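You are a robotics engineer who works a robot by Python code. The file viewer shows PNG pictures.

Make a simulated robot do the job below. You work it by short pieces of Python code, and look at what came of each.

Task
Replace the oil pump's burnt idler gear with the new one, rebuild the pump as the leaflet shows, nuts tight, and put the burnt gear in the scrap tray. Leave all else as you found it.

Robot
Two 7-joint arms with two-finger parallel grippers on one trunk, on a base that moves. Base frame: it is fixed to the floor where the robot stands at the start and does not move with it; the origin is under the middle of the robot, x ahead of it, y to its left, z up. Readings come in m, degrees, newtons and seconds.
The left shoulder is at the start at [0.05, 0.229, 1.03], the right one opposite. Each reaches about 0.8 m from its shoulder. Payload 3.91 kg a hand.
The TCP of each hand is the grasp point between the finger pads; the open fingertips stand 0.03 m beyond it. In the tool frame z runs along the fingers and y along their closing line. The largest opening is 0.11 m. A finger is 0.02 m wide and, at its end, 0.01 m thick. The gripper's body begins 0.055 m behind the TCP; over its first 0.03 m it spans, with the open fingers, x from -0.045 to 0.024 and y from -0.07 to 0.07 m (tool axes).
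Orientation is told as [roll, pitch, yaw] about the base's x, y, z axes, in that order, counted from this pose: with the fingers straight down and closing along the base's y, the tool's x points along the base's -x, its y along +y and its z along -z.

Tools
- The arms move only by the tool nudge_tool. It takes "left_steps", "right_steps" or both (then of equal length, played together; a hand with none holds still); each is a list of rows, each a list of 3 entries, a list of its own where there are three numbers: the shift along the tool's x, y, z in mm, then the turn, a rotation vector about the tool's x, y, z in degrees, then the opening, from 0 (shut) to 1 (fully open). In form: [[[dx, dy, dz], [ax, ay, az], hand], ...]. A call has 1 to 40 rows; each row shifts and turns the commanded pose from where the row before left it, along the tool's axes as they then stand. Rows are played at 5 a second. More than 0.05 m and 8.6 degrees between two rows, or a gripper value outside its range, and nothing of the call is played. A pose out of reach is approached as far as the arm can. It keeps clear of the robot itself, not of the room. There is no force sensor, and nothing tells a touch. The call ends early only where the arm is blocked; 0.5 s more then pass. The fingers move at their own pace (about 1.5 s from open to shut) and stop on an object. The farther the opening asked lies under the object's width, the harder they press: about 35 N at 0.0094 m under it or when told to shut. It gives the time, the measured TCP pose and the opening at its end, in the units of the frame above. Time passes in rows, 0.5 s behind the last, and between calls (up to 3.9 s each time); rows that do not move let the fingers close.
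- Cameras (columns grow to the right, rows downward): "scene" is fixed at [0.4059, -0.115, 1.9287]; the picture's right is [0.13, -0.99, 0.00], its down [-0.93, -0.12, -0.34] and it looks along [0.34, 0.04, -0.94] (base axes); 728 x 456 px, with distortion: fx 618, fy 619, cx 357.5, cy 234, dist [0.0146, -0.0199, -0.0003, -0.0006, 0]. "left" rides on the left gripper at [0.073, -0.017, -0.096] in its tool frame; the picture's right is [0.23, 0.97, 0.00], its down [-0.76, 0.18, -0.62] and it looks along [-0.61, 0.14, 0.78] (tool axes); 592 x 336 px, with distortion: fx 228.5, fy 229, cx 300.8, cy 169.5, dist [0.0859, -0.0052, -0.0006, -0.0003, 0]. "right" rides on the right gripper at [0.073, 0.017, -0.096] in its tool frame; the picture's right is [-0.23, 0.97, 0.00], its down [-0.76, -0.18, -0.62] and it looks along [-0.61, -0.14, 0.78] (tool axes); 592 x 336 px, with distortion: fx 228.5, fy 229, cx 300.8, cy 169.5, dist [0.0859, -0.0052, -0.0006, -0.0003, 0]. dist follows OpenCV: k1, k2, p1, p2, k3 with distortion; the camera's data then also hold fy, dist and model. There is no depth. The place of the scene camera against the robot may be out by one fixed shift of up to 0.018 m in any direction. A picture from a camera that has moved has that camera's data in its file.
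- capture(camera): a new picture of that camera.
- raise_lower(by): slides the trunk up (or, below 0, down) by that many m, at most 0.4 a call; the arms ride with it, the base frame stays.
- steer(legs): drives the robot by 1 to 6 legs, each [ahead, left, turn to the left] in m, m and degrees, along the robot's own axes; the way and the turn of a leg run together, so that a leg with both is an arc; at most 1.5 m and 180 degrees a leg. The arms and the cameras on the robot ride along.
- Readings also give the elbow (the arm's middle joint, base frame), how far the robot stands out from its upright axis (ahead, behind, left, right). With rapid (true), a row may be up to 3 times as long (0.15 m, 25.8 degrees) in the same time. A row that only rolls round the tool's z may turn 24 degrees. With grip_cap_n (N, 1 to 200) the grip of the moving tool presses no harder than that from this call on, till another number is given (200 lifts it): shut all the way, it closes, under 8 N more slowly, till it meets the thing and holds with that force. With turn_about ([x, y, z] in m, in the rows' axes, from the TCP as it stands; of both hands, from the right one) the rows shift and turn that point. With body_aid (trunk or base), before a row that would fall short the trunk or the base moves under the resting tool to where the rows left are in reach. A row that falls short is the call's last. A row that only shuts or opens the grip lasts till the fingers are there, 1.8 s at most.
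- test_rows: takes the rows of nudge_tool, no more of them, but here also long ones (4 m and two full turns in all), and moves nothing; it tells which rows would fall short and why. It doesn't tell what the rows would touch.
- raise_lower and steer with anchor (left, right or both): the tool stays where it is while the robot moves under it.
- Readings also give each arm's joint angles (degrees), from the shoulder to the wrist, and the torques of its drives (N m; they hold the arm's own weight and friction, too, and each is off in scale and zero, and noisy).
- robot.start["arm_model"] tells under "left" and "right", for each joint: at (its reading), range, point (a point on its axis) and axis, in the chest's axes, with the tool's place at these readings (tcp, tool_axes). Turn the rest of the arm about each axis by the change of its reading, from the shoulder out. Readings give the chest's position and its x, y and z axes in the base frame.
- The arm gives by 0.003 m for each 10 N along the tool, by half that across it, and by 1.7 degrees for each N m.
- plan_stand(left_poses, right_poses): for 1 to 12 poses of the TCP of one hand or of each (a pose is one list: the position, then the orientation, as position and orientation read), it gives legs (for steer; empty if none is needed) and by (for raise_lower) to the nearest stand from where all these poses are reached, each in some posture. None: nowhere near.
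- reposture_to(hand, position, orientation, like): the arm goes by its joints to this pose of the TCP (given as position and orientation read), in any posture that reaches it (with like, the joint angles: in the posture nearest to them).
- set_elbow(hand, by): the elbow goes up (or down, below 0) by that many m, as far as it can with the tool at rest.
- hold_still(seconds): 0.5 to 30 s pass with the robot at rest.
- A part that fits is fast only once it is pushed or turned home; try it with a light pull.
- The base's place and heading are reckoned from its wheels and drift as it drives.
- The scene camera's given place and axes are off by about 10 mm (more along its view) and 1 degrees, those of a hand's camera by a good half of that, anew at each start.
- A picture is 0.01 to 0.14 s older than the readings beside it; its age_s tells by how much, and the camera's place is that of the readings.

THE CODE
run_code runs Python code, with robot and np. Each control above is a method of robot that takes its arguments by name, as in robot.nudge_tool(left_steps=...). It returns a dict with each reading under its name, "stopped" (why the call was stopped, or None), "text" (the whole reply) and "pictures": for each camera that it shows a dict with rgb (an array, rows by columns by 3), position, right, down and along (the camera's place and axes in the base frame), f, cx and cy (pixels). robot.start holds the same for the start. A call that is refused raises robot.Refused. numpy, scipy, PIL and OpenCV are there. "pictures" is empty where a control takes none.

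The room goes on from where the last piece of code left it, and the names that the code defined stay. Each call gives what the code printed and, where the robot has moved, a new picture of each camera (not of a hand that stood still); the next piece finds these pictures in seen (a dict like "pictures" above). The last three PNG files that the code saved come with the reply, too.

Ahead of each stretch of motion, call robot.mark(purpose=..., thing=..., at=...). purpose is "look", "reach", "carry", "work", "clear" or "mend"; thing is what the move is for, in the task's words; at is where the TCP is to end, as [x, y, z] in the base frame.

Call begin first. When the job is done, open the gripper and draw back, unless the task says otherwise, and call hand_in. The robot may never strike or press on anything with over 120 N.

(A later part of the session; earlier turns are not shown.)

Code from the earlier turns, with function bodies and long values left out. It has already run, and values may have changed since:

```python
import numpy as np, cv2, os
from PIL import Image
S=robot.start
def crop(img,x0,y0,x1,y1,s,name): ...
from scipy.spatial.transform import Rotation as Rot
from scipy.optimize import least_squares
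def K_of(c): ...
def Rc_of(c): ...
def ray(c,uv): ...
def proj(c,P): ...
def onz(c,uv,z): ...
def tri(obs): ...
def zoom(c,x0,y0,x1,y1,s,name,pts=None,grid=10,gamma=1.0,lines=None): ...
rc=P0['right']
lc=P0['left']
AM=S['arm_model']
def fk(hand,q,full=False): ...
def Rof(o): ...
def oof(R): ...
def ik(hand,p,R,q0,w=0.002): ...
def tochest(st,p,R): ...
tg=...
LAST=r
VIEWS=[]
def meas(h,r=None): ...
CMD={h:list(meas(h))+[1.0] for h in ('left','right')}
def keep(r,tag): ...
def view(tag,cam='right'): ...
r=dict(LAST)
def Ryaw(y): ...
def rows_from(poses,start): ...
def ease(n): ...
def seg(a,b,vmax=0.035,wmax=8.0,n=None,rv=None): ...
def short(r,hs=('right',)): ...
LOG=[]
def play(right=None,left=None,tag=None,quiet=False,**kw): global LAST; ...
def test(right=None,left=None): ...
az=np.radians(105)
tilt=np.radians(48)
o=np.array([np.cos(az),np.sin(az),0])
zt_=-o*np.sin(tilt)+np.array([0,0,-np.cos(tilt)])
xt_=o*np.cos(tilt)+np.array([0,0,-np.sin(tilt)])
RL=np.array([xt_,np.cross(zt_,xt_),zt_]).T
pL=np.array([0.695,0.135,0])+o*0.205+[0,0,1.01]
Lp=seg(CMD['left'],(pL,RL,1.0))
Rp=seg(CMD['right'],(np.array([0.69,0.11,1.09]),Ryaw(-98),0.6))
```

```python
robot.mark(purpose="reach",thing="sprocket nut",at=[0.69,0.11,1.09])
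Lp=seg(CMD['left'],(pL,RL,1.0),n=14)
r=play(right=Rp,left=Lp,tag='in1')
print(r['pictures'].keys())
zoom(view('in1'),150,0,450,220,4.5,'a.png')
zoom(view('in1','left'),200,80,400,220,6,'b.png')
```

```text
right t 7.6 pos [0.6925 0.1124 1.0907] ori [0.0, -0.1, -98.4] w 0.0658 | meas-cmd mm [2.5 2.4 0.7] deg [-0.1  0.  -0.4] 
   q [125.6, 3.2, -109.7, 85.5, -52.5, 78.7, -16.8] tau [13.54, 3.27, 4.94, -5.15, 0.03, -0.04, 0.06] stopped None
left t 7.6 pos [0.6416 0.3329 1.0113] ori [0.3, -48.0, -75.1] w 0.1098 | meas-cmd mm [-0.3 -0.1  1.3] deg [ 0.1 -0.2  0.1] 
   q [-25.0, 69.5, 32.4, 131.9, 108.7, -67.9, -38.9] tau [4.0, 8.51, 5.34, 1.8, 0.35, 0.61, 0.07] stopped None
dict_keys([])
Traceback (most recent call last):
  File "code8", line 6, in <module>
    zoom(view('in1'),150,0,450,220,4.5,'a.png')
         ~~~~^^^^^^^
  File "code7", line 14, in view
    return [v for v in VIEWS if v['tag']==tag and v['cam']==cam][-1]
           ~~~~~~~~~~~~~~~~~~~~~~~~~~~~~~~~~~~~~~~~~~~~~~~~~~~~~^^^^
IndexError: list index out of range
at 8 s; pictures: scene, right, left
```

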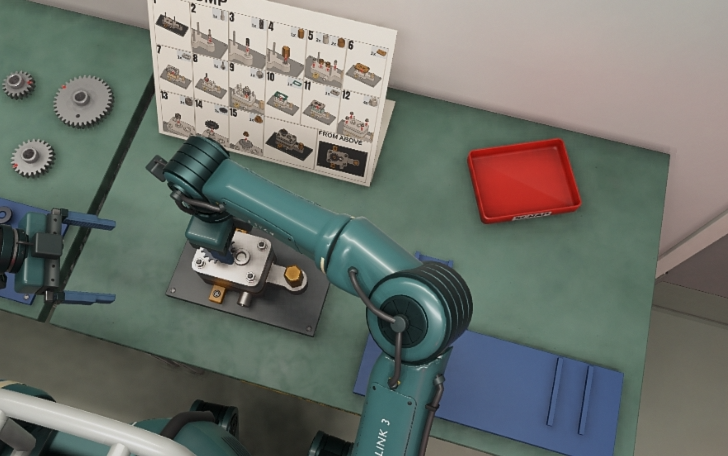

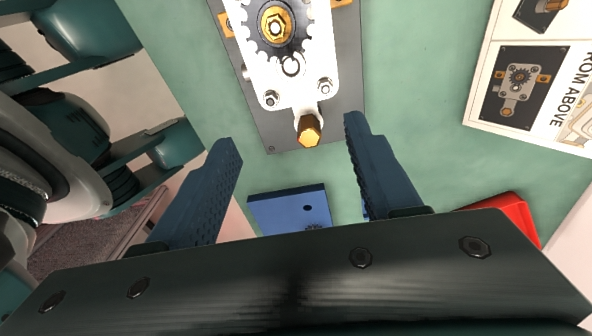

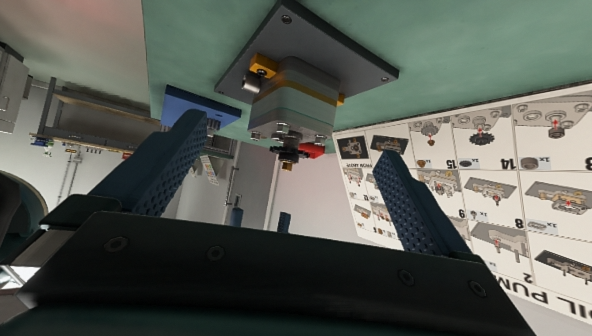

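```python
print(LAST['text'])
def snap(tag,cams=('right','left')):
    global LASTC
    for cam in cams:
        r=robot.capture(camera=cam); LASTC=r
        rr=dict(LAST); rr.update({k:v for k,v in r.items()})
        keep(rr,tag)
    return r
r=snap('in1',('right','left','scene'))
print(r['text'])
zoom(view('in1'),190,0,390,160,6,'a.png')
zoom(view('in1','left'),210,40,370,190,7,'b.png')
im=view('in1','left')['rgb'][::-1,::-1]
zoom(im,0,0,270,260,4.5,'c.png',grid=0,gamma=.6)
```

```text
time_s: 7.6
left_position: [0.6416, 0.3329, 1.0113]
left_orientation: [0.3, -48.0, -75.1]
left_gripper_width: 0.1098
left_joint angles: [-25.0, 69.5, 32.4, 131.9, 108.7, -67.9, -38.9]
left_joint torques: [4.0, 8.51, 5.34, 1.8, 0.35, 0.61, 0.07]
left_elbow: [0.3655, 0.6294, 1.0553]
right_position: [0.6925, 0.1124, 1.0907]
right_orientation: [0.0, -0.1, -98.4]
right_gripper_width: 0.0658
right_joint angles: [125.6, 3.2, -109.7, 85.5, -52.5, 78.7, -16.8]
right_joint torques: [13.54, 3.27, 4.94, -5.15, 0.03, -0.04, 0.06]
right_elbow: [0.5524, -0.1499, 1.325]
left joints allow a turn about the tool's z of: [140.0, -210.0]
right joints allow a turn about the tool's z of: [220.0, -160.0]
trunk travel left (down, up): [-0.37, 0.133]
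robot x, y, heading: [0.2763, 0.114, -7.1]
stands out: [0.469, 0.295, 0.593, 0.295]
chest position: [0.2752, 0.115, 1.1521]
chest axes: [[0.9922, -0.1243, 0.0], [0.1243, 0.9922, 0.0001], [0.0, 0.0, 1.0]]
taken
at 8 s; pictures: a.png, b.png, c.png
```

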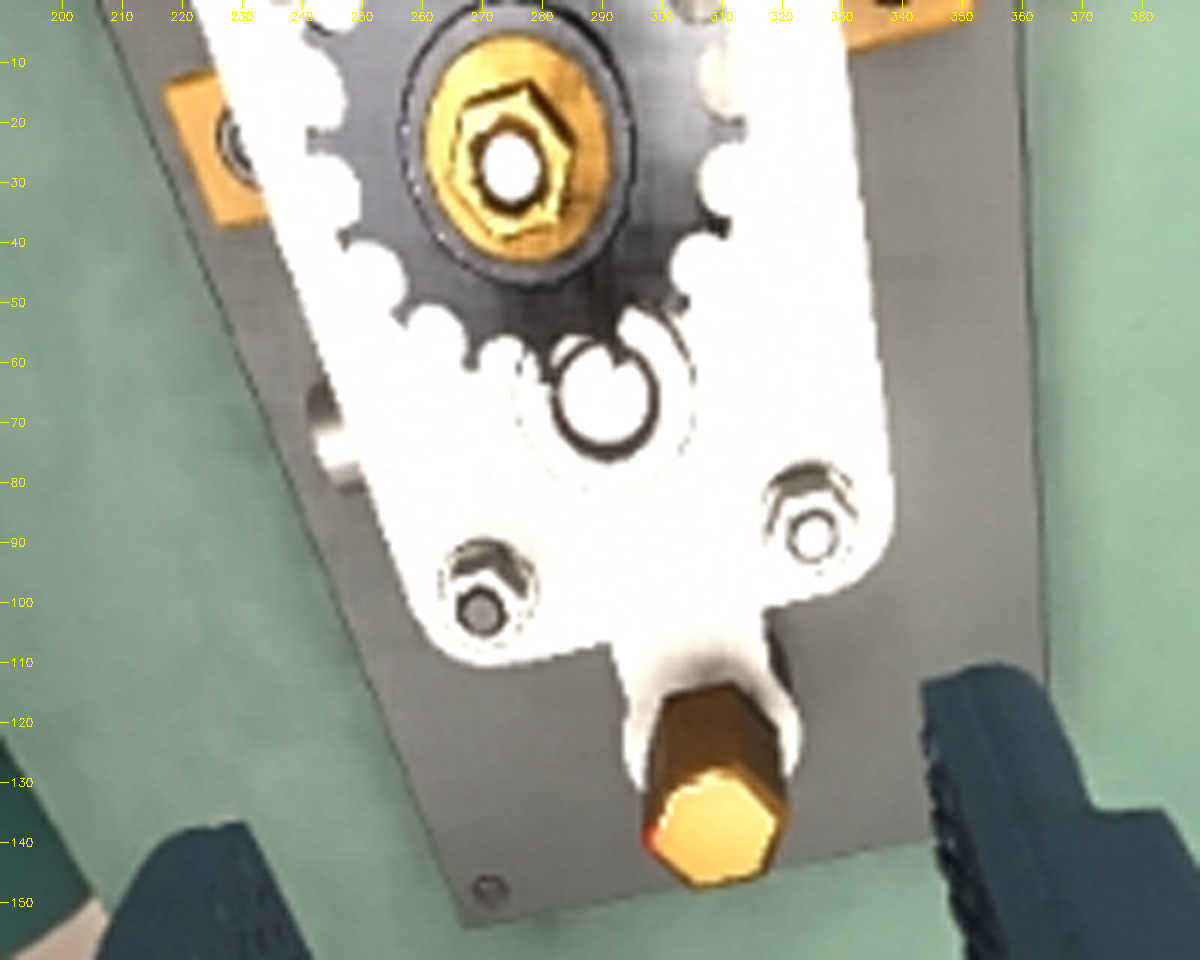

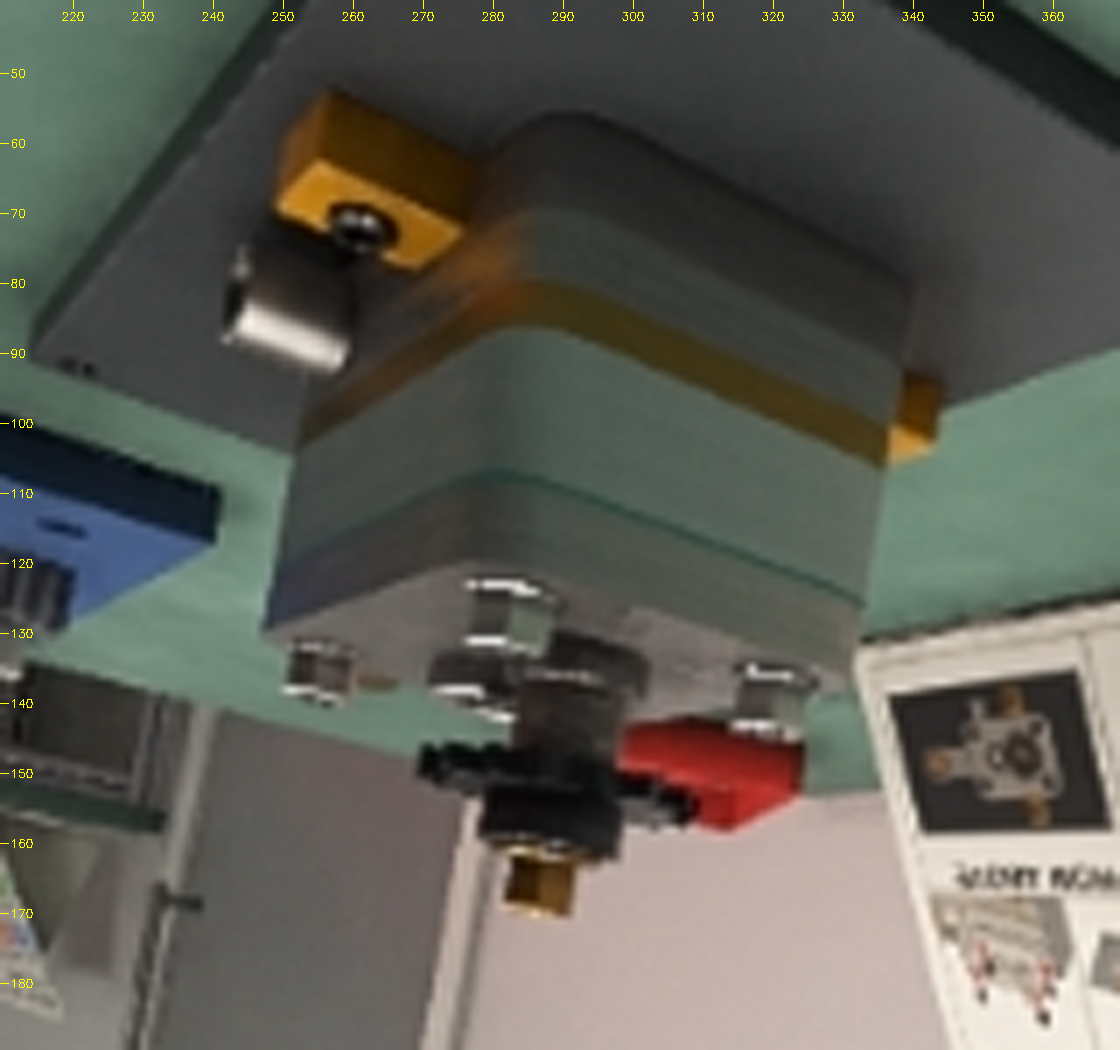

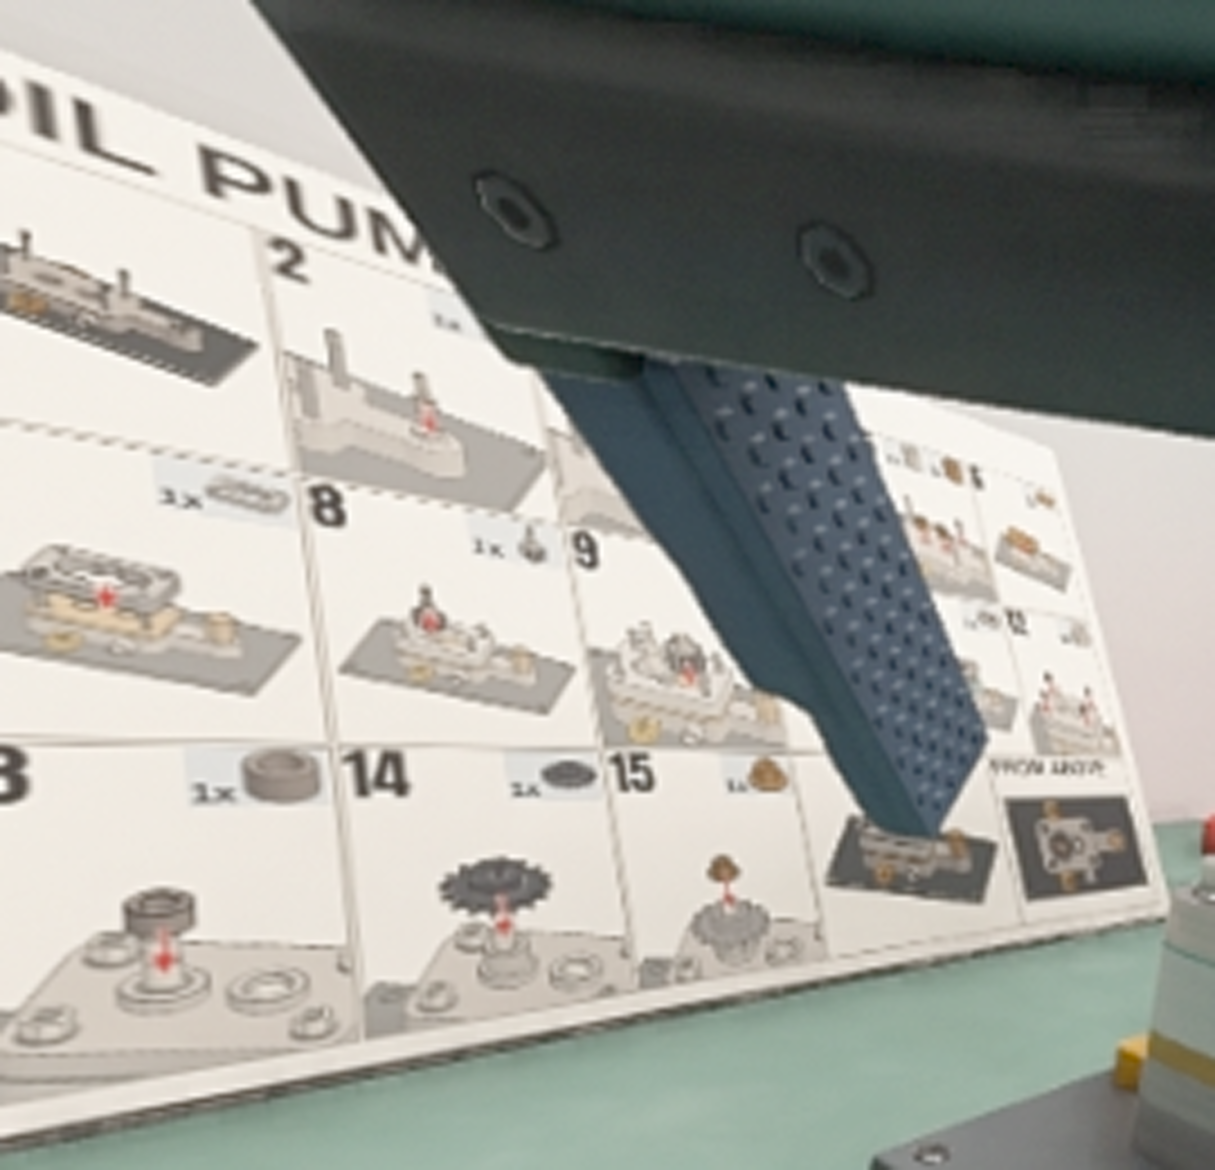

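```python
print(LASTC.keys())
for v in VIEWS:
    if v['cam']!='scene':
        print(v['tag'],v['cam'],v['tR'].T@(v['position']-v['tp']),(v['tR'].T@Rc_of(v)).T.ravel(),v['age_s'])
for i in range(3):
    c=robot.capture(camera='right')['pictures']['right']; print(c['position'],c['along'],c['age_s'],np.abs(c['rgb'].astype(int)-view('in1')['rgb']).mean())
for r_ in (S,LAST):
    for h in ('right','left'):
        p,R=fk(h,r_[h+'_joint angles']); C=np.array(r_['chest axes']).T
        print(h,C@p+r_['chest position'],oof(C@R),r_[h+'_position'],r_[h+'_orientation'])
```

```text
dict_keys(['stopped', 'text', 'taken', 'pictures'])
start right [ 0.0739  0.0178 -0.0964] [-0.2265  0.974   0.0015 -0.762  -0.1762 -0.6232 -0.6067 -0.1424  0.7821] 0.037
start left [ 0.0726 -0.0175 -0.0958] [ 0.2269  0.9739  0.0007 -0.7603  0.1776 -0.6248 -0.6087  0.1412  0.7808] 0.018
stand right [ 0.0722  0.0178 -0.0951] [-0.2292  0.9734  0.0001 -0.7618 -0.1793 -0.6225 -0.6059 -0.1428  0.7826] 0.03
stand left [ 0.0731 -0.0175 -0.0941] [ 0.2261  0.9741 -0.0026 -0.7615  0.1751 -0.6241 -0.6075  0.1431  0.7814] 0.045
in1 right [ 0.0721  0.0147 -0.0963] [-0.2255  0.9742  0.0002 -0.761  -0.176  -0.6244 -0.6083 -0.1409  0.7811] 0.015
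in1 left [ 0.0721 -0.0172 -0.0959] [ 0.2269  0.9739 -0.0004 -0.7623  0.1773 -0.6224 -0.6061  0.1415  0.7827] 0.029
[0.7176 0.1817 1.1869] [-0.2285 -0.5826 -0.7801] 0.015 2.9984515765765765
[0.7176 0.1817 1.1869] [-0.2285 -0.5826 -0.7801] 0.015 7.0491875804375805
[0.7176 0.1817 1.1869] [-0.2285 -0.5826 -0.7801] 0.015 0.888872131059631
right [ 0.4131 -0.0531  1.1417] [-0.102   0.016  -0.0298] [0.4133, -0.0531, 1.142] [0.0, 0.0, 0.0]
left [0.3515 0.2248 1.1481] [ 0.0247 -0.0759  0.1342] [0.3506, 0.224, 1.1481] [0.0, 0.0, 0.1]
right [0.6912 0.1127 1.0902] [  0.0928  -0.108  -98.2457] [0.6925, 0.1124, 1.0907] [0.0, -0.1, -98.4]
left [0.6414 0.3345 1.0106] [  0.2295 -47.9434 -75.081 ] [0.6416, 0.3329, 1.0113] [0.3, -48.0, -75.1]
at 8 s; pictures: none, as the robot has not moved
```

```python
zoom(view('stand'),270,0,450,90,7,'a.png')
zoom(view('stand','left'),110,0,290,115,7,'b.png')
R1=view('in1');L1=view('in1','left')
for k,o in {'nut':[(R1,(274.8,27.5)),(L1,(286.5,170))],'nNR':[(R1,(269.8,101.6)),(L1,(255.5,139.5))],'screwNR':[(R1,(271.4,148)),(L1,(220.5,92))]}.items():
    print(k,*tri(o))
```

```text
nut [0.6931 0.1652 1.0041] [array([ 0.9, -1. ]), array([-0.6, -0. ])]
nNR [0.6573 0.1088 0.9657] [array([ 1.2, -1.1]), array([-1.1,  0.2])]
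screwNR [0.6025 0.0125 0.8825] [array([ 0.7, -0.6]), array([-0.8,  0.1])]
at 8 s; pictures: a.png, b.png
```

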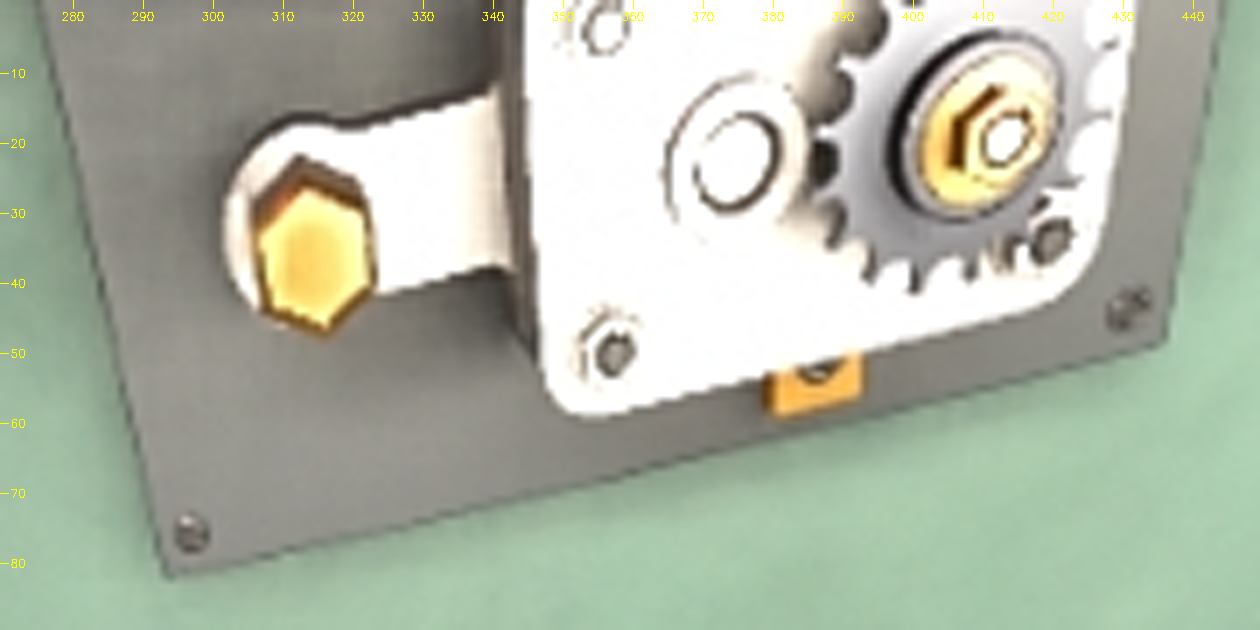

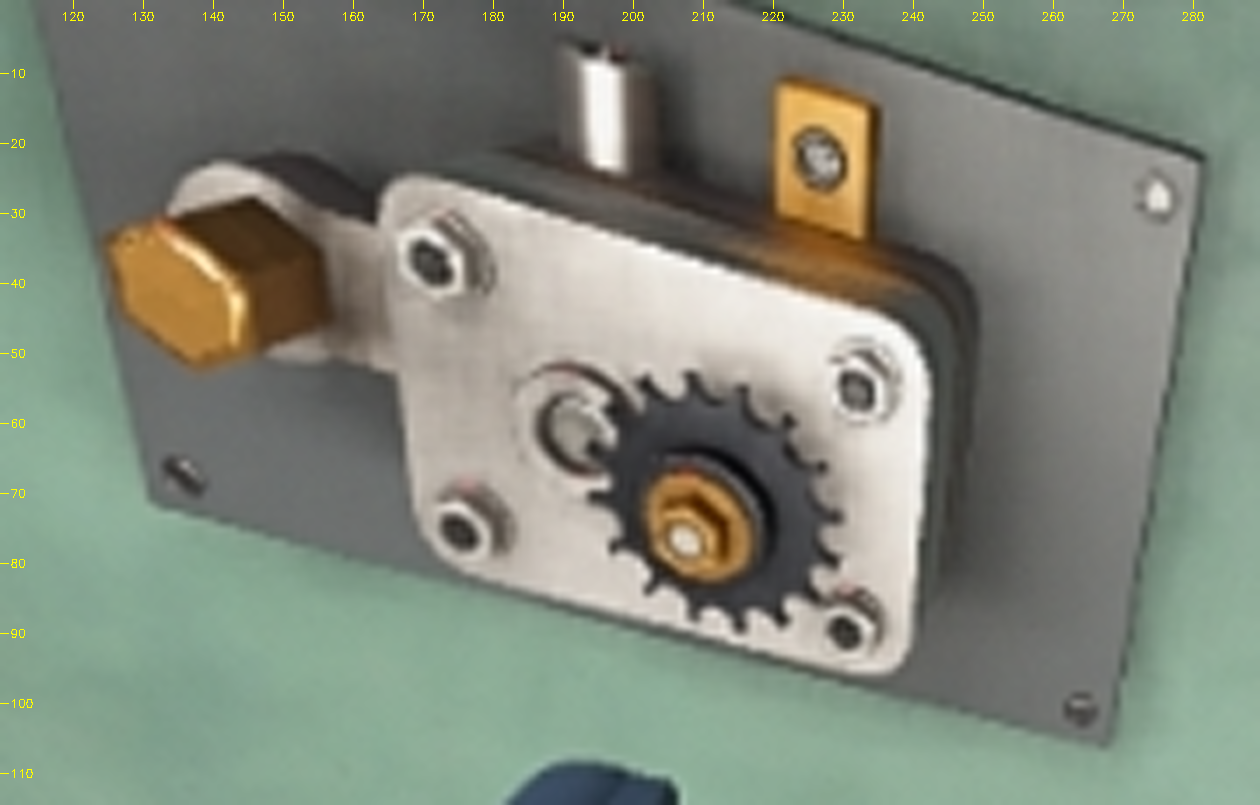

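```python
robot.mark(purpose="reach",thing="sprocket nut",at=[0.693,0.165,1.06])
def yaw_of(h='right'): return YAW[h]
YAW={'right':-98.0}
def to(p=None,yaw=None,g=None,vmax=0.035,wmax=None,n=None,start=None):
    """vertical right-hand segment; yaw unwrapped"""
    a=start or (CMD['right'][0],CMD['right'][1],CMD['right'][2],YAW['right'])
    p=a[0] if p is None else np.array(p,float); y=a[3] if yaw is None else yaw; g=a[2] if g is None else g
    D=np.linalg.norm(p-a[0]); A=abs(y-a[3])
    if wmax is None: wmax=8.4 if D>1e-9 else 22
    if n is None:
        n=1
        while np.diff(np.r_[0,ease(n)]).max()*D>vmax or np.diff(np.r_[0,ease(n)]).max()*A>wmax: n+=1
    return [(a[0]+(p-a[0])*s,Ryaw(a[3]+(y-a[3])*s),a[2]+(g-a[2])*s,a[3]+(y-a[3])*s) for s in ease(n)]
def go(ps,tag=None,cams=('right','left'),**kw):
    r=play(right=[x[:3] for x in ps],**kw); YAW['right']=ps[-1][3]
    if tag: snap(tag,cams)
    return r
try:
    go(to([0.69,0.150,1.075],-178,0.45,wmax=20),'in2')
except robot.Refused as e:
    print('refused',e); go(to([0.69,0.150,1.075],-178,0.45),'in2')
zoom(view('in2'),170,0,430,170,5,'a.png')
```

```text
refused row 1 steps farther than a row can; nothing moved
right t 10.3 pos [0.691  0.1493 1.0753] ori [0.1, -0.2, -178.1] w 0.0498 | meas-cmd mm [ 1.  -0.7  0.3] deg [-0.1  0.2 -0.1] 
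   q [134.1, -8.5, -122.3, 80.4, -36.0, 69.6, 56.0] tau [13.57, 5.55, 3.19, -6.81, 0.08, 0.0, 0.1] stopped None
at 10 s; pictures: scene, right, a.png
```

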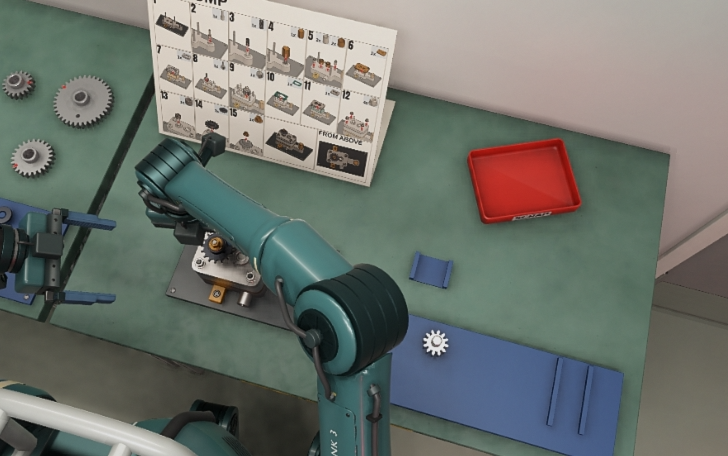

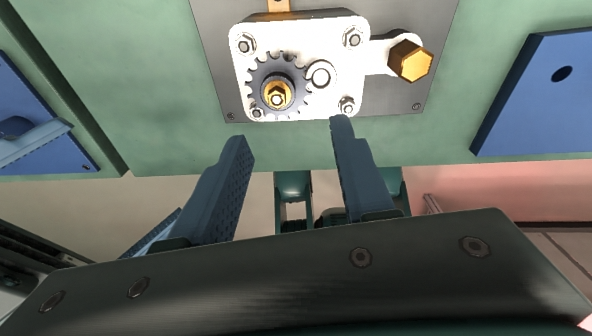

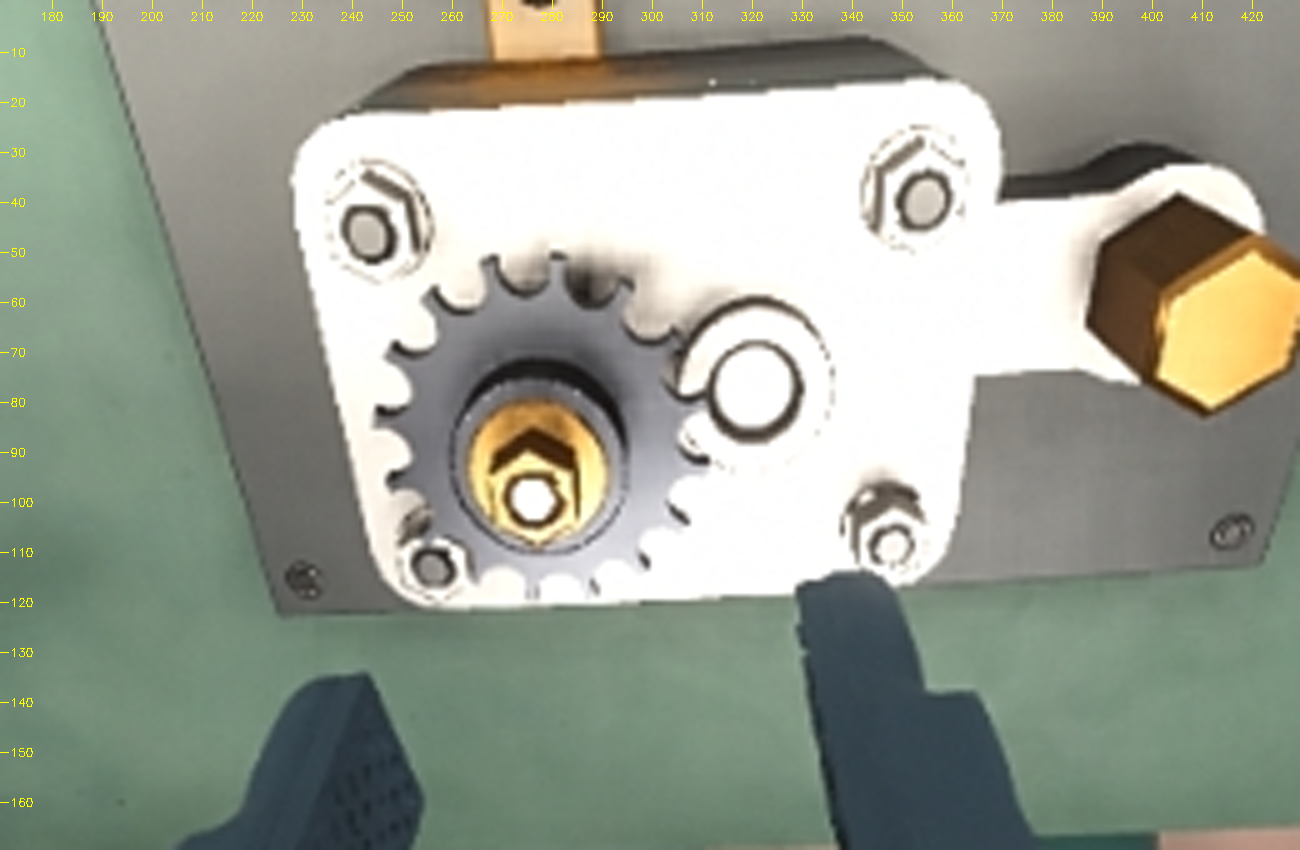

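```python
def nominal(cam):
    s=1 if cam=='right' else -1
    vs=[v for v in VIEWS if v['cam']==cam]
    M=sum(v['tR'].T@Rc_of(v) for v in vs); U,_,Vt=np.linalg.svd(M)
    return np.array([0.073,0.017*s,-0.096]),U@Vt
NOM={c:nominal(c) for c in ('right','left')}
def toolpose(v):
    # mean of the reading and of the camera data
    t,Rm=NOM[v['cam']]
    R2=Rc_of(v)@Rm.T; p2=v['position']-R2@t
    R=v['tR']@Rot.from_rotvec(.5*Rot.from_matrix(v['tR'].T@R2).as_rotvec()).as_matrix()
    return (v['tp']+p2)/2,R
OBS={}
OBS[('in2','right')]={'spr':(276.3,99.7),'FL':(243.3,46.4),'FR':(354.7,39.7),'NL':(256.2,113),'NR':(348,108.3),'idl':(320.6,77.3),'sNL':(230.2,115.5),'sNR':(415.8,105.8),'cNL':(225,122.5),'cNR':(422,112.2)}
OBS[('in1','right')]={'spr':(274.8,27.5),'NR':(269.8,101.6),'FR':(325,89),'idl':(290.5,66),'sNR':(271.4,148),'cNR':(267.2,154.2),'cap':(308.7,137.6)}
OBS[('stand','right')]={'spr':(413.2,19.3),'FL':(419.7,33.8),'FR':(357.3,50),'NR':(356,3.5),'idl':(374.7,22.7),'sFR':(297,75.6),'sFL':(430.7,43.5),'cFR':(293.2,82),'cFL':(436.3,48.4),'cap':(314.4,36.2)}
OBS[('stand','left')]={'spr':(207.3,76.5),'NR':(171,37),'NL':(232,55.2),'FR':(175,75.2),'FL':(230.7,89.4),'sNL':(274.6,27.5),'sFL':(264,100.6),'sFR':(135.6,67.2),'cFL':(268,106),'cNL':(282,22.2),'cFR':(131,71.3),'lug':(226.7,22.2),'cap':(135,41.7)}
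OBS[('in1','left')]={'sNR':(220.5,92),'spr':(286.5,170),'NR':(255.5,139.5),'NL':(280.8,132),'FL':(318.8,144),'lug':(261,72.3),'sNL':(286.5,19)}
OBS[('start','scene')]={'spr':(213.9,241.8),'FL':(210.6,230.3),'FR':(261,244),'NL':(198.3,261.7),'NR':(249.8,275.6),'idl':(241,256.3),'sNR':(308.5,328.3),'sFR':(332,253.5),'sNL':(172.7,290),'sFL':(200.8,218.7),'lug':(216.3,293.2),'cap':(292.3,272.7),'cNL':(165,293.7),'cNR':(313.3,336),'cFR':(339.5,250.6),'cFL':(198,212.3)}
SIG={('in1','left'):1.0}
CAL={'right':np.zeros(6),'left':np.zeros(6),'scene':np.zeros(6)}
PTS={}; DV={}
def camof(v,cal=None,dv=None,pose=None):
    cal=CAL[v['cam']] if cal is None else cal
    dv=DV.get((v['tag'],v['cam']),np.zeros(6)) if dv is None else dv
    c=dict(v)
    if v['cam']=='scene':
        R=Rc_of(v)@Rot.from_rotvec(cal[3:]).as_matrix(); p=v['position']+cal[:3]
    else:
        if 'tpose' not in v: v['tpose']=toolpose(v)
        tp,tR=pose if pose is not None else v['tpose']
        tp=tp+dv[:3]; tR=Rot.from_rotvec(dv[3:]).as_matrix()@tR
        t,Rm=NOM[v['cam']]
        p=tp+tR@(t+cal[:3]); R=tR@Rm@Rot.from_rotvec(cal[3:]).as_matrix()
        c['TP'],c['TR']=tp,tR
    c['position']=p; c['right'],c['down'],c['along']=R.T
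    return c
EXTRA=[]
def ba(verbose=True):
    keys=list(OBS); vs={k:view(*k) for k in keys}
    names=sorted({n for o in OBS.values() for n in o})
    names=[n for n in names if sum(n in o for o in OBS.values())>=2]
    for n in names:
        if n not in PTS: PTS[n]=tri([(camof(vs[k]),OBS[k][n]) for k in keys if n in OBS[k]])[0]
    hk=[k for k in keys if k[1]!='scene']; cams=['right','left','scene']
    x0=np.r_[np.concatenate([CAL[c] for c in cams]),np.concatenate([DV.get(k,np.zeros(6)) for k in hk]),np.concatenate([PTS[n] for n in names])]
    def un(x):
        cal={c:x[6*i:6*i+6] for i,c in enumerate(cams)}; o=18
        dv={k:x[o+6*i:o+6*i+6] for i,k in enumerate(hk)}; o+=6*len(hk)
        return cal,dv,{n:x[o+3*i:o+3*i+3] for i,n in enumerate(names)}
    def f(x,det=False):
        cal,dv,pt=un(x); res=[]; D={}
        for k in keys:
            c=camof(vs[k],cal[k[1]],dv.get(k,np.zeros(6))); ns=[n for n in OBS[k] if n in pt]
            e=proj(c,[pt[n] for n in ns])-np.array([OBS[k][n] for n in ns]); D[k]=dict(zip(ns,e.round(1).tolist()))
            res.append(e.ravel()/SIG.get(k,0.3))
        for c in ('right','left'): res.append(cal[c]/np.r_[[.004]*3,[.008]*3])
        res.append(cal['scene']/np.r_[[.02]*3,[.02]*3])
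        for k in hk: res.append(dv[k]/np.r_[[.0008]*3,[.002]*3])
        for g in EXTRA: res.append(np.atleast_1d(g(cal,dv,pt)))
        return D if det else np.concatenate(res)
    r=least_squares(f,x0,x_scale=0.001,loss='soft_l1',f_scale=2)
    cal,dv,pt=un(r.x); CAL.update(cal); DV.update(dv); PTS.update(pt)
    sd=np.sqrt(np.diag(np.linalg.inv(r.jac.T@r.jac))); _,_,psd=un(sd)
    if verbose:
        print('cost',r.cost,len(r.fun)-len(r.x))
        for i,c in enumerate(cams): print(c,(CAL[c][:3]*1000).round(1),np.degrees(CAL[c][3:]).round(2),'sd',(sd[6*i:6*i+3]*1000).round(1))
        for k in hk: print(k,(DV[k][:3]*1000).round(1),np.degrees(DV[k][3:]).round(2))
        for n in names: print(n,PTS[n],(psd[n]*1000).round(1))
        for k,d in f(r.x,True).items(): print(k,{n:e for n,e in d.items() if max(map(abs,e))>0.5})
def lev(cal,dv,pt):
    o=[]
    for grp in (['FL','FR','NL','NR'],['sFL','sFR','sNL','sNR'],['cFL','cFR','cNL','cNR']):
        z=np.array([pt[n][2] for n in grp]); o+=list((z-z.mean())/.0002)
        o+=list((pt[grp[0]]-pt[grp[1]]-pt[grp[2]]+pt[grp[3]])[:2]/.0002)
    return np.array(o)
EXTRA.append(lev)
ba()
def ortho(c,center,z,half=0.02,res=0.00005,name=None,gamma=1.0,circles=(),ticks=0.005):
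    """top view: picture up = base +x, picture left = base +y"""
    n=int(2*half/res); a=(np.arange(n)-(n-1)/2)*res
    X=center[0]-a[:,None]+0*a[None,:]; Y=center[1]-a[None,:]+0*a[:,None]
    uv=proj(c,np.c_[X.ravel(),Y.ravel(),np.full(n*n,z)]).astype(np.float32)
    im=cv2.remap(np.asarray(c['rgb']).astype(np.uint8),uv[:,0].reshape(n,n),uv[:,1].reshape(n,n),cv2.INTER_CUBIC)
    if gamma!=1: im=(255*(im/255.)**gamma).astype(np.uint8)
    im=np.ascontiguousarray(im)
    if ticks:
        for k in range(-int(half/ticks),int(half/ticks)+1):
            q=int(round((n-1)/2-k*ticks/res))
            cv2.line(im,(q,0),(q,8),(255,0,0),1); cv2.putText(im,'%g'%(k*ticks*1000),(q-6,20),0,.4,(255,0,0),1)
            cv2.line(im,(0,q),(8,q),(255,0,0),1); cv2.putText(im,'%g'%(k*ticks*1000),(10,q+4),0,.4,(255,0,0),1)
        cv2.drawMarker(im,(n//2,n//2),(255,0,0),cv2.MARKER_CROSS,10,1)
    for r_ in circles: cv2.circle(im,(n//2,n//2),int(r_/res),(0,255,255),1,cv2.LINE_AA)
    if name: Image.fromarray(im).save(name)
    return im
ims=[ortho(camof(view(t)),PTS['spr'],PTS['spr'][2],0.016,0.00005) for t in ('in1','in2')]
Image.fromarray(np.hstack(ims)).save('a.png')
```

```text
cost 16.04032401868498 96
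right [-4.1  5.6  3.6] [ 0.14  0.15 -0.13] sd [1.  0.8 2.3]
left [ 4.   0.6 -2.2] [0.1  0.36 0.26] sd [1.8 1.6 2.8]
scene [  5.5  -0.7 -15.4] [ 0.17 -0.73 -0.19] sd [4.1 3.7 4.9]
('in2', 'right') [ 0.2  0.3 -0.2] [ 0.03  0.   -0.03]
('in1', 'right') [-0.  -0.6  0. ] [-0.02 -0.03  0.04]
('stand', 'right') [-0.1  0.4  0.1] [ 0.    0.03 -0.  ]
('stand', 'left') [-0.2  0.   0.3] [ 0.03 -0.   -0.02]
('in1', 'left') [ 0.1 -0.1 -0.1] [0.   0.02 0.01]
FL [0.7297 0.1819 0.9597] [0.7 0.7 2.1]
FR [0.7172 0.0947 0.9597] [0.6 0.6 2.1]
NL [0.6746 0.19   0.9597] [0.7 0.7 2.1]
NR [0.6621 0.1029 0.9597] [0.6 0.6 2.1]
cFL [0.7901 0.2396 0.8731] [1.  1.  2.2]
cFR [ 0.7514 -0.0265  0.873 ] [1.  1.  2.2]
cNL [0.6334 0.2621 0.8731] [1.  1.  2.2]
cNR [ 0.5947 -0.0041  0.8731] [0.9 1.  2.2]
cap [0.6807 0.0388 0.9406] [0.7 0.7 2.2]
idl [0.6935 0.1245 0.9549] [0.6 0.6 2.2]
lug [0.6426 0.1696 0.8897] [0.8 0.8 2.2]
sFL [0.7781 0.2304 0.8744] [1.  1.  2.1]
sFR [ 0.7425 -0.0144  0.8744] [0.9 0.9 2.1]
sNL [0.6422 0.2502 0.8744] [1.  0.9 2.1]
sNR [0.6066 0.0054 0.8744] [0.9 1.  2.1]
spr [0.6986 0.1601 1.    ] [0.6 0.6 2.2]
('in2', 'right') {}
('in1', 'right') {}
('stand', 'right') {}
('stand', 'left') {}
('in1', 'left') {'NL': [1.2, 0.5], 'sNL': [-0.7, 0.3]}
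('start', 'scene') {}
at 10 s; pictures: a.png
```

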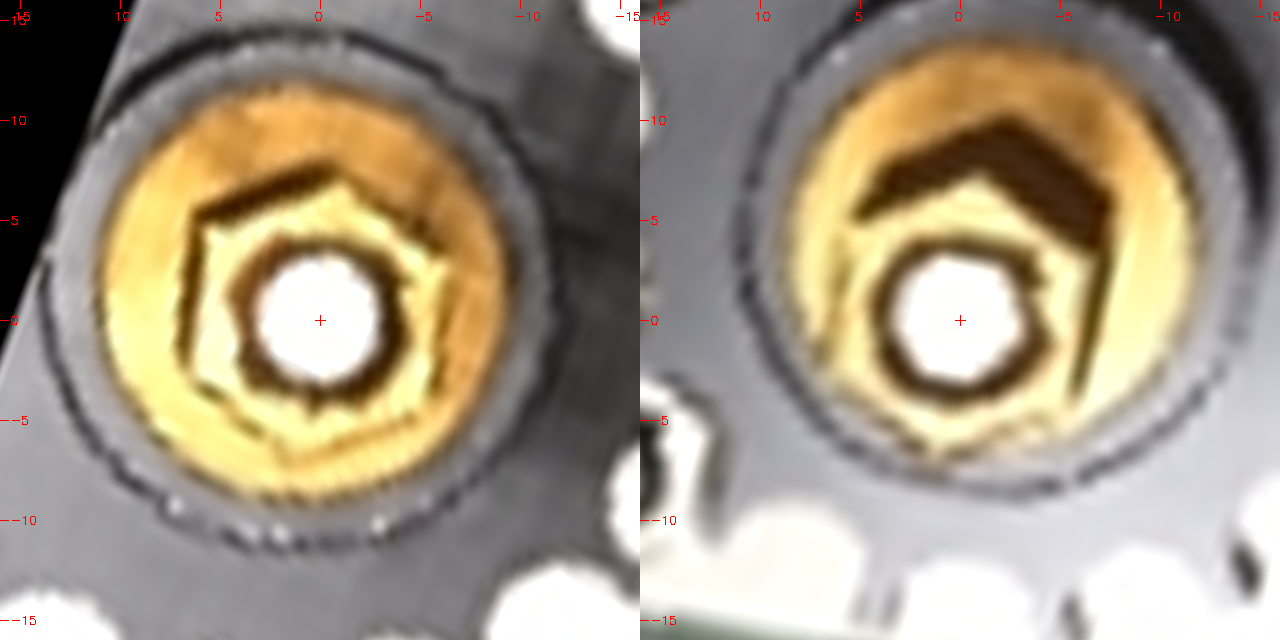

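```python
def toolproj(v,P):
    c=camof(v); return proj(c,c['TP']+np.asarray(P).reshape(-1,3)@c['TR'].T)
def fingerlines(v,w=None):
    w=v['w'] if w is None else w; L=[]
    for s in (-1,1):
        L.append(toolproj(v,[[.01,s*w/2,0],[.01,s*w/2,.03],[-.01,s*w/2,.03],[-.01,s*w/2,0]]))
        L.append(toolproj(v,[[.01,s*w/2,.03],[.01,s*(w/2+.01),.03],[.01,s*(w/2+.01),0]]))
    return L
for t,nm,box in (('start','a.png',(160,90,440,210)),('in1','b.png',(200,95,400,200)),('in2','c.png',(200,95,400,200))):
    v=view(t); zoom(v,*box,5 if t=='start' else 7,nm,lines=fingerlines(v),gamma=.7)
```

```text
at 10 s; pictures: a.png, b.png, c.png
```

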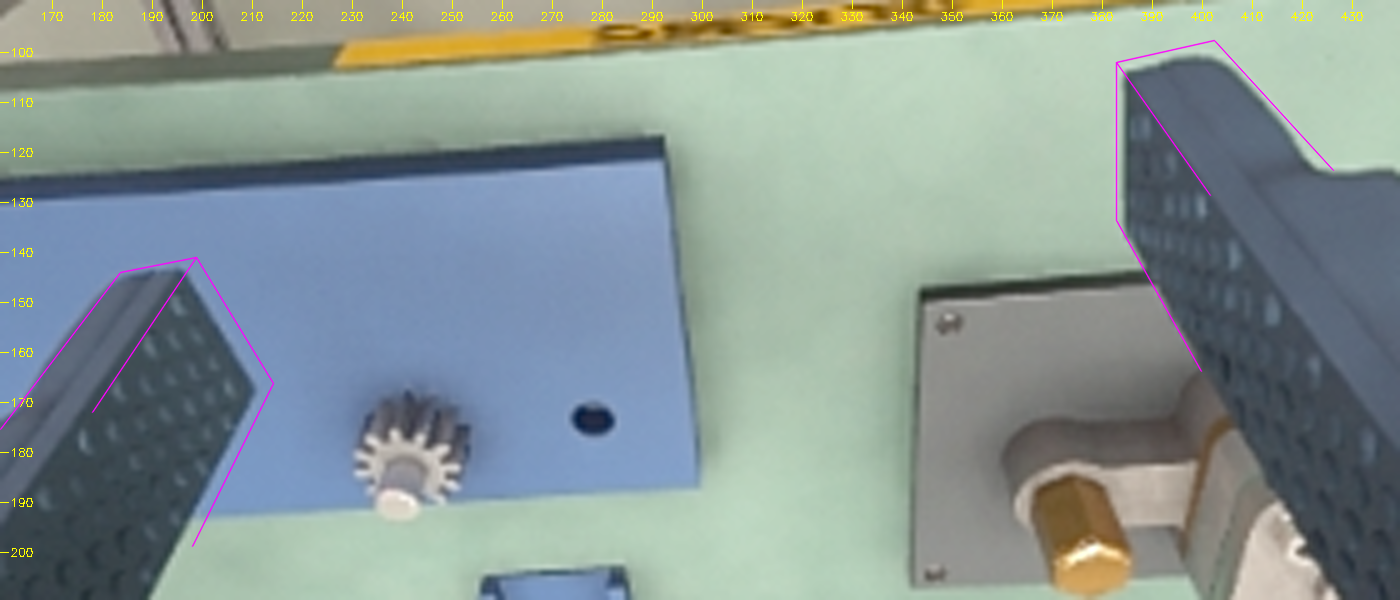

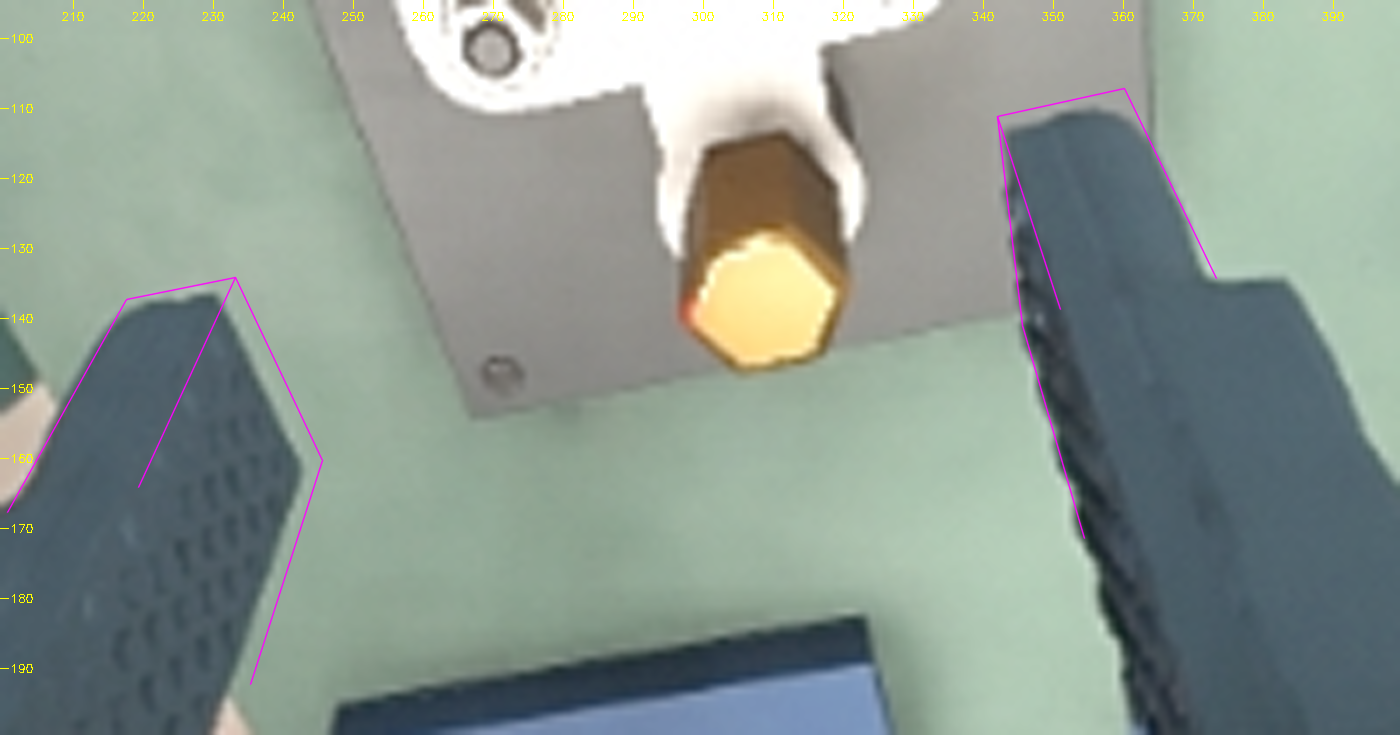

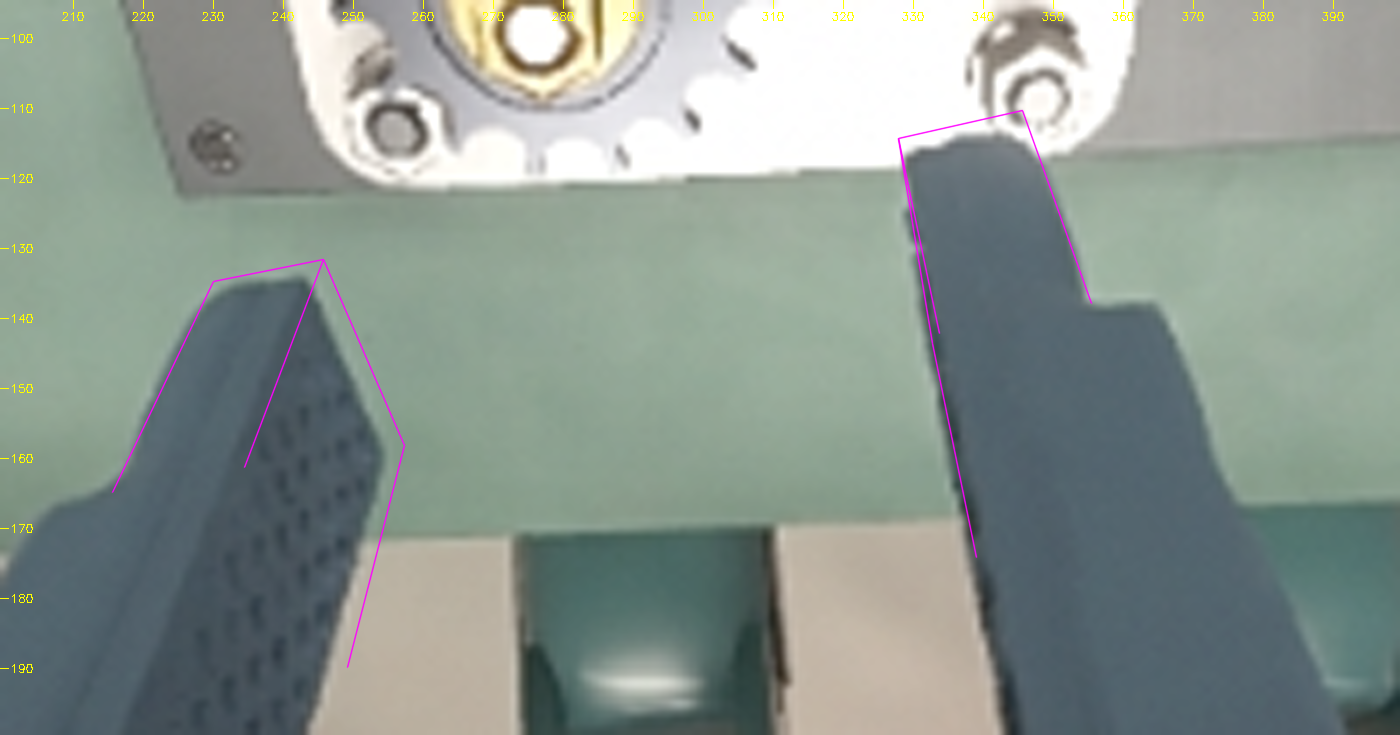

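```python
FO=[(0.11,1,-1,(195.7,143.3)),(0.11,-1,-1,(210.7,167.5)),(0.11,1,1,(384.7,103.8)),(0.11,-1,1,(384.7,135)),
    (0.066,1,-1,(230.5,136.3)),(0.066,-1,-1,(242.7,161.3)),(0.066,1,1,(343.3,113.2)),
    (0.0495,1,-1,(243,134.2)),(0.0495,-1,-1,(254.3,160)),(0.0495,1,1,(328.6,116.8))]
def toolcam(cal=None,cam='right'):
    v=view('start',cam); return camof(v,cal,np.zeros(6),(np.zeros(3),np.eye(3)))
def fres(cal,a,dl,zt,x0=0):
    c=toolcam(cal)
    return (proj(c,[[x0+sx*a,sy*(w/2+dl),zt] for w,sx,sy,_ in FO])-np.array([f[3] for f in FO])).ravel()
r=least_squares(lambda x:fres(CAL['right'],*x),[.01,0,.03,0],x_scale=1e-3); print(r.x*1000,r.fun.round(1))
def fing(cal,dv,pt):
    return fres(cal['right'],FA,FD,0.03)/0.4
FA,FD=r.x[0],r.x[1]
EXTRA.append(fing); ba(); print(fres(CAL['right'],FA,FD,0.03).round(1))
```

```text
[ 9.3866  0.128  25.7202  1.4046] [-0.2  0.4 -0.2  0.4  0.6 -0.1  0.4 -0.7  0.   0.4  0.2  0.6  0.  -0.2  0.9 -0.2  0.9 -0.5 -0.2 -0.5]
cost 25.97098156143666 116
right [-5.4  5.6  7.6] [ 0.2   0.23 -0.33] sd [0.3 0.3 0.3]
left [ 4.2 -0.9  1.5] [0.14 0.52 0.15] sd [1.6 1.3 1.6]
scene [  8.1  -1.1 -21.7] [ 0.11 -0.8  -0.38] sd [3.7 3.5 3.6]
('in2', 'right') [ 0.6 -0.   0.1] [ 0.01  0.01 -0.03]
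('in1', 'right') [-0.4 -0.2  0.2] [-0.02 -0.02  0.05]
('stand', 'right') [-0.5  0.4 -0.1] [0.01 0.05 0.  ]
('stand', 'left') [ 0.  -0.3  0.1] [ 0.01 -0.01 -0.  ]
('in1', 'left') [ 0.2  0.1 -0.2] [0.02 0.01 0.02]
FL [0.729  0.1813 0.9571] [0.6 0.6 1.1]
FR [0.7168 0.0945 0.9571] [0.5 0.6 1.1]
NL [0.6741 0.1891 0.9571] [0.6 0.6 1.1]
NR [0.6619 0.1024 0.9571] [0.6 0.6 1.1]
cFL [0.789  0.2391 0.8706] [0.8 0.9 1.5]
cFR [ 0.7514 -0.0261  0.8705] [0.8 0.9 1.5]
cNL [0.6328 0.261  0.8706] [0.8 0.8 1.5]
cNR [ 0.5952 -0.0043  0.8706] [0.8 0.9 1.5]
cap [0.6808 0.0387 0.938 ] [0.6 0.7 1.3]
idl [0.6932 0.124  0.9524] [0.5 0.5 1.3]
lug [0.6422 0.1688 0.8874] [0.7 0.7 1.6]
sFL [0.777  0.2298 0.872 ] [0.8 0.8 1.4]
sFR [ 0.7424 -0.0141  0.872 ] [0.8 0.9 1.4]
sNL [0.6416 0.2491 0.872 ] [0.7 0.8 1.4]
sNR [0.607  0.0052 0.872 ] [0.8 0.9 1.4]
spr [0.6982 0.1595 0.9973] [0.5 0.5 1.1]
('in2', 'right') {}
('in1', 'right') {}
('stand', 'right') {}
('stand', 'left') {}
('in1', 'left') {'NL': [1.2, 0.5]}
('start', 'scene') {}
[-0.2  0.  -0.3  0.1  0.2  0.4 -0.1 -0.3  0.   0.2 -0.   0.4 -0.2  0.2  0.8 -0.3  0.7 -0.6 -0.4 -0.2]
at 10 s; pictures: none, as the robot has not moved
```

```python
def elev(c,center,z0,z1,half=0.03,res=0.00008,name=None,gamma=.7,direc=None,step=0.005):
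    d=np.array([center[0],center[1]])-c['position'][:2] if direc is None else np.array(direc,float); d/=np.linalg.norm(d); rt=np.array([d[1],-d[0]])
    n=int(2*half/res); m=int((z1-z0)/res); a=(np.arange(n)-(n-1)/2)*res; Z=z1-np.arange(m)*res
    P=np.stack([center[0]+a[None,:]*rt[0]+0*Z[:,None],center[1]+a[None,:]*rt[1]+0*Z[:,None],Z[:,None]+0*a[None,:]],-1)
    uv=proj(c,P.reshape(-1,3)).astype(np.float32)
    im=cv2.remap(np.asarray(c['rgb']).astype(np.uint8),uv[:,0].reshape(m,n),uv[:,1].reshape(m,n),cv2.INTER_CUBIC)
    im=np.ascontiguousarray((255*(im/255.)**gamma).astype(np.uint8))
    for z in np.arange(np.ceil(z0/step)*step,z1,step):
        q=int(round((z1-z)/res)); cv2.line(im,(0,q),(10,q),(255,0,0),1); cv2.line(im,(n//2-4,q),(n//2+4,q),(255,0,0),1); cv2.putText(im,'%.0f'%(z*1000),(12,q+4),0,.4,(255,0,0),1)
    for k in range(-int(half/step),int(half/step)+1):
        q=int(round((n-1)/2+k*step/res)); cv2.line(im,(q,0),(q,8),(255,0,0),1); cv2.putText(im,'%g'%(k*step*1000),(q-6,20),0,.4,(255,0,0),1)
    if name: Image.fromarray(im).save(name)
    return im
def circ(c,ctr,z,r,n=48,a0=0):
    t=np.linspace(0,2*np.pi,n+1)+np.radians(a0); return proj(c,np.c_[ctr[0]+r*np.cos(t),ctr[1]+r*np.sin(t),np.full(n+1,z)])
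L1=camof(view('in1','left'))
elev(L1,PTS['spr'],0.925,1.005,0.05,name='a.png')
elev(L1,PTS['NL'],0.86,0.97,0.04,res=.0001,name='b.png')
HD=np.degrees(np.arctan2(*(PTS['FL']-PTS['NL']+PTS['FR']-PTS['NR'])[1::-1])); HD2=np.degrees(np.arctan2(*(PTS['FL']-PTS['FR']+PTS['NL']-PTS['NR'])[1::-1]))-90
print(HD,HD2,np.linalg.norm(PTS['FL']-PTS['NL']),np.linalg.norm(PTS['FL']-PTS['FR']),np.linalg.norm((PTS['spr']-PTS['idl'])[:2]))
CC=sum(PTS[k] for k in('FL','FR','NL','NR'))/4; print(CC,(PTS['spr']+PTS['idl'])/2)
ortho(camof(view('in2')),CC,0.955,0.07,0.00012,'c.png',gamma=2.0,ticks=.01);
```

```text
-8.163384684210891 -7.963080693922436 0.05545700850199529 0.0876324013167204 0.03579418685190003
[0.6955 0.1418 0.9571] [0.6957 0.1418 0.9749]
at 10 s; pictures: a.png, b.png, c.png
```

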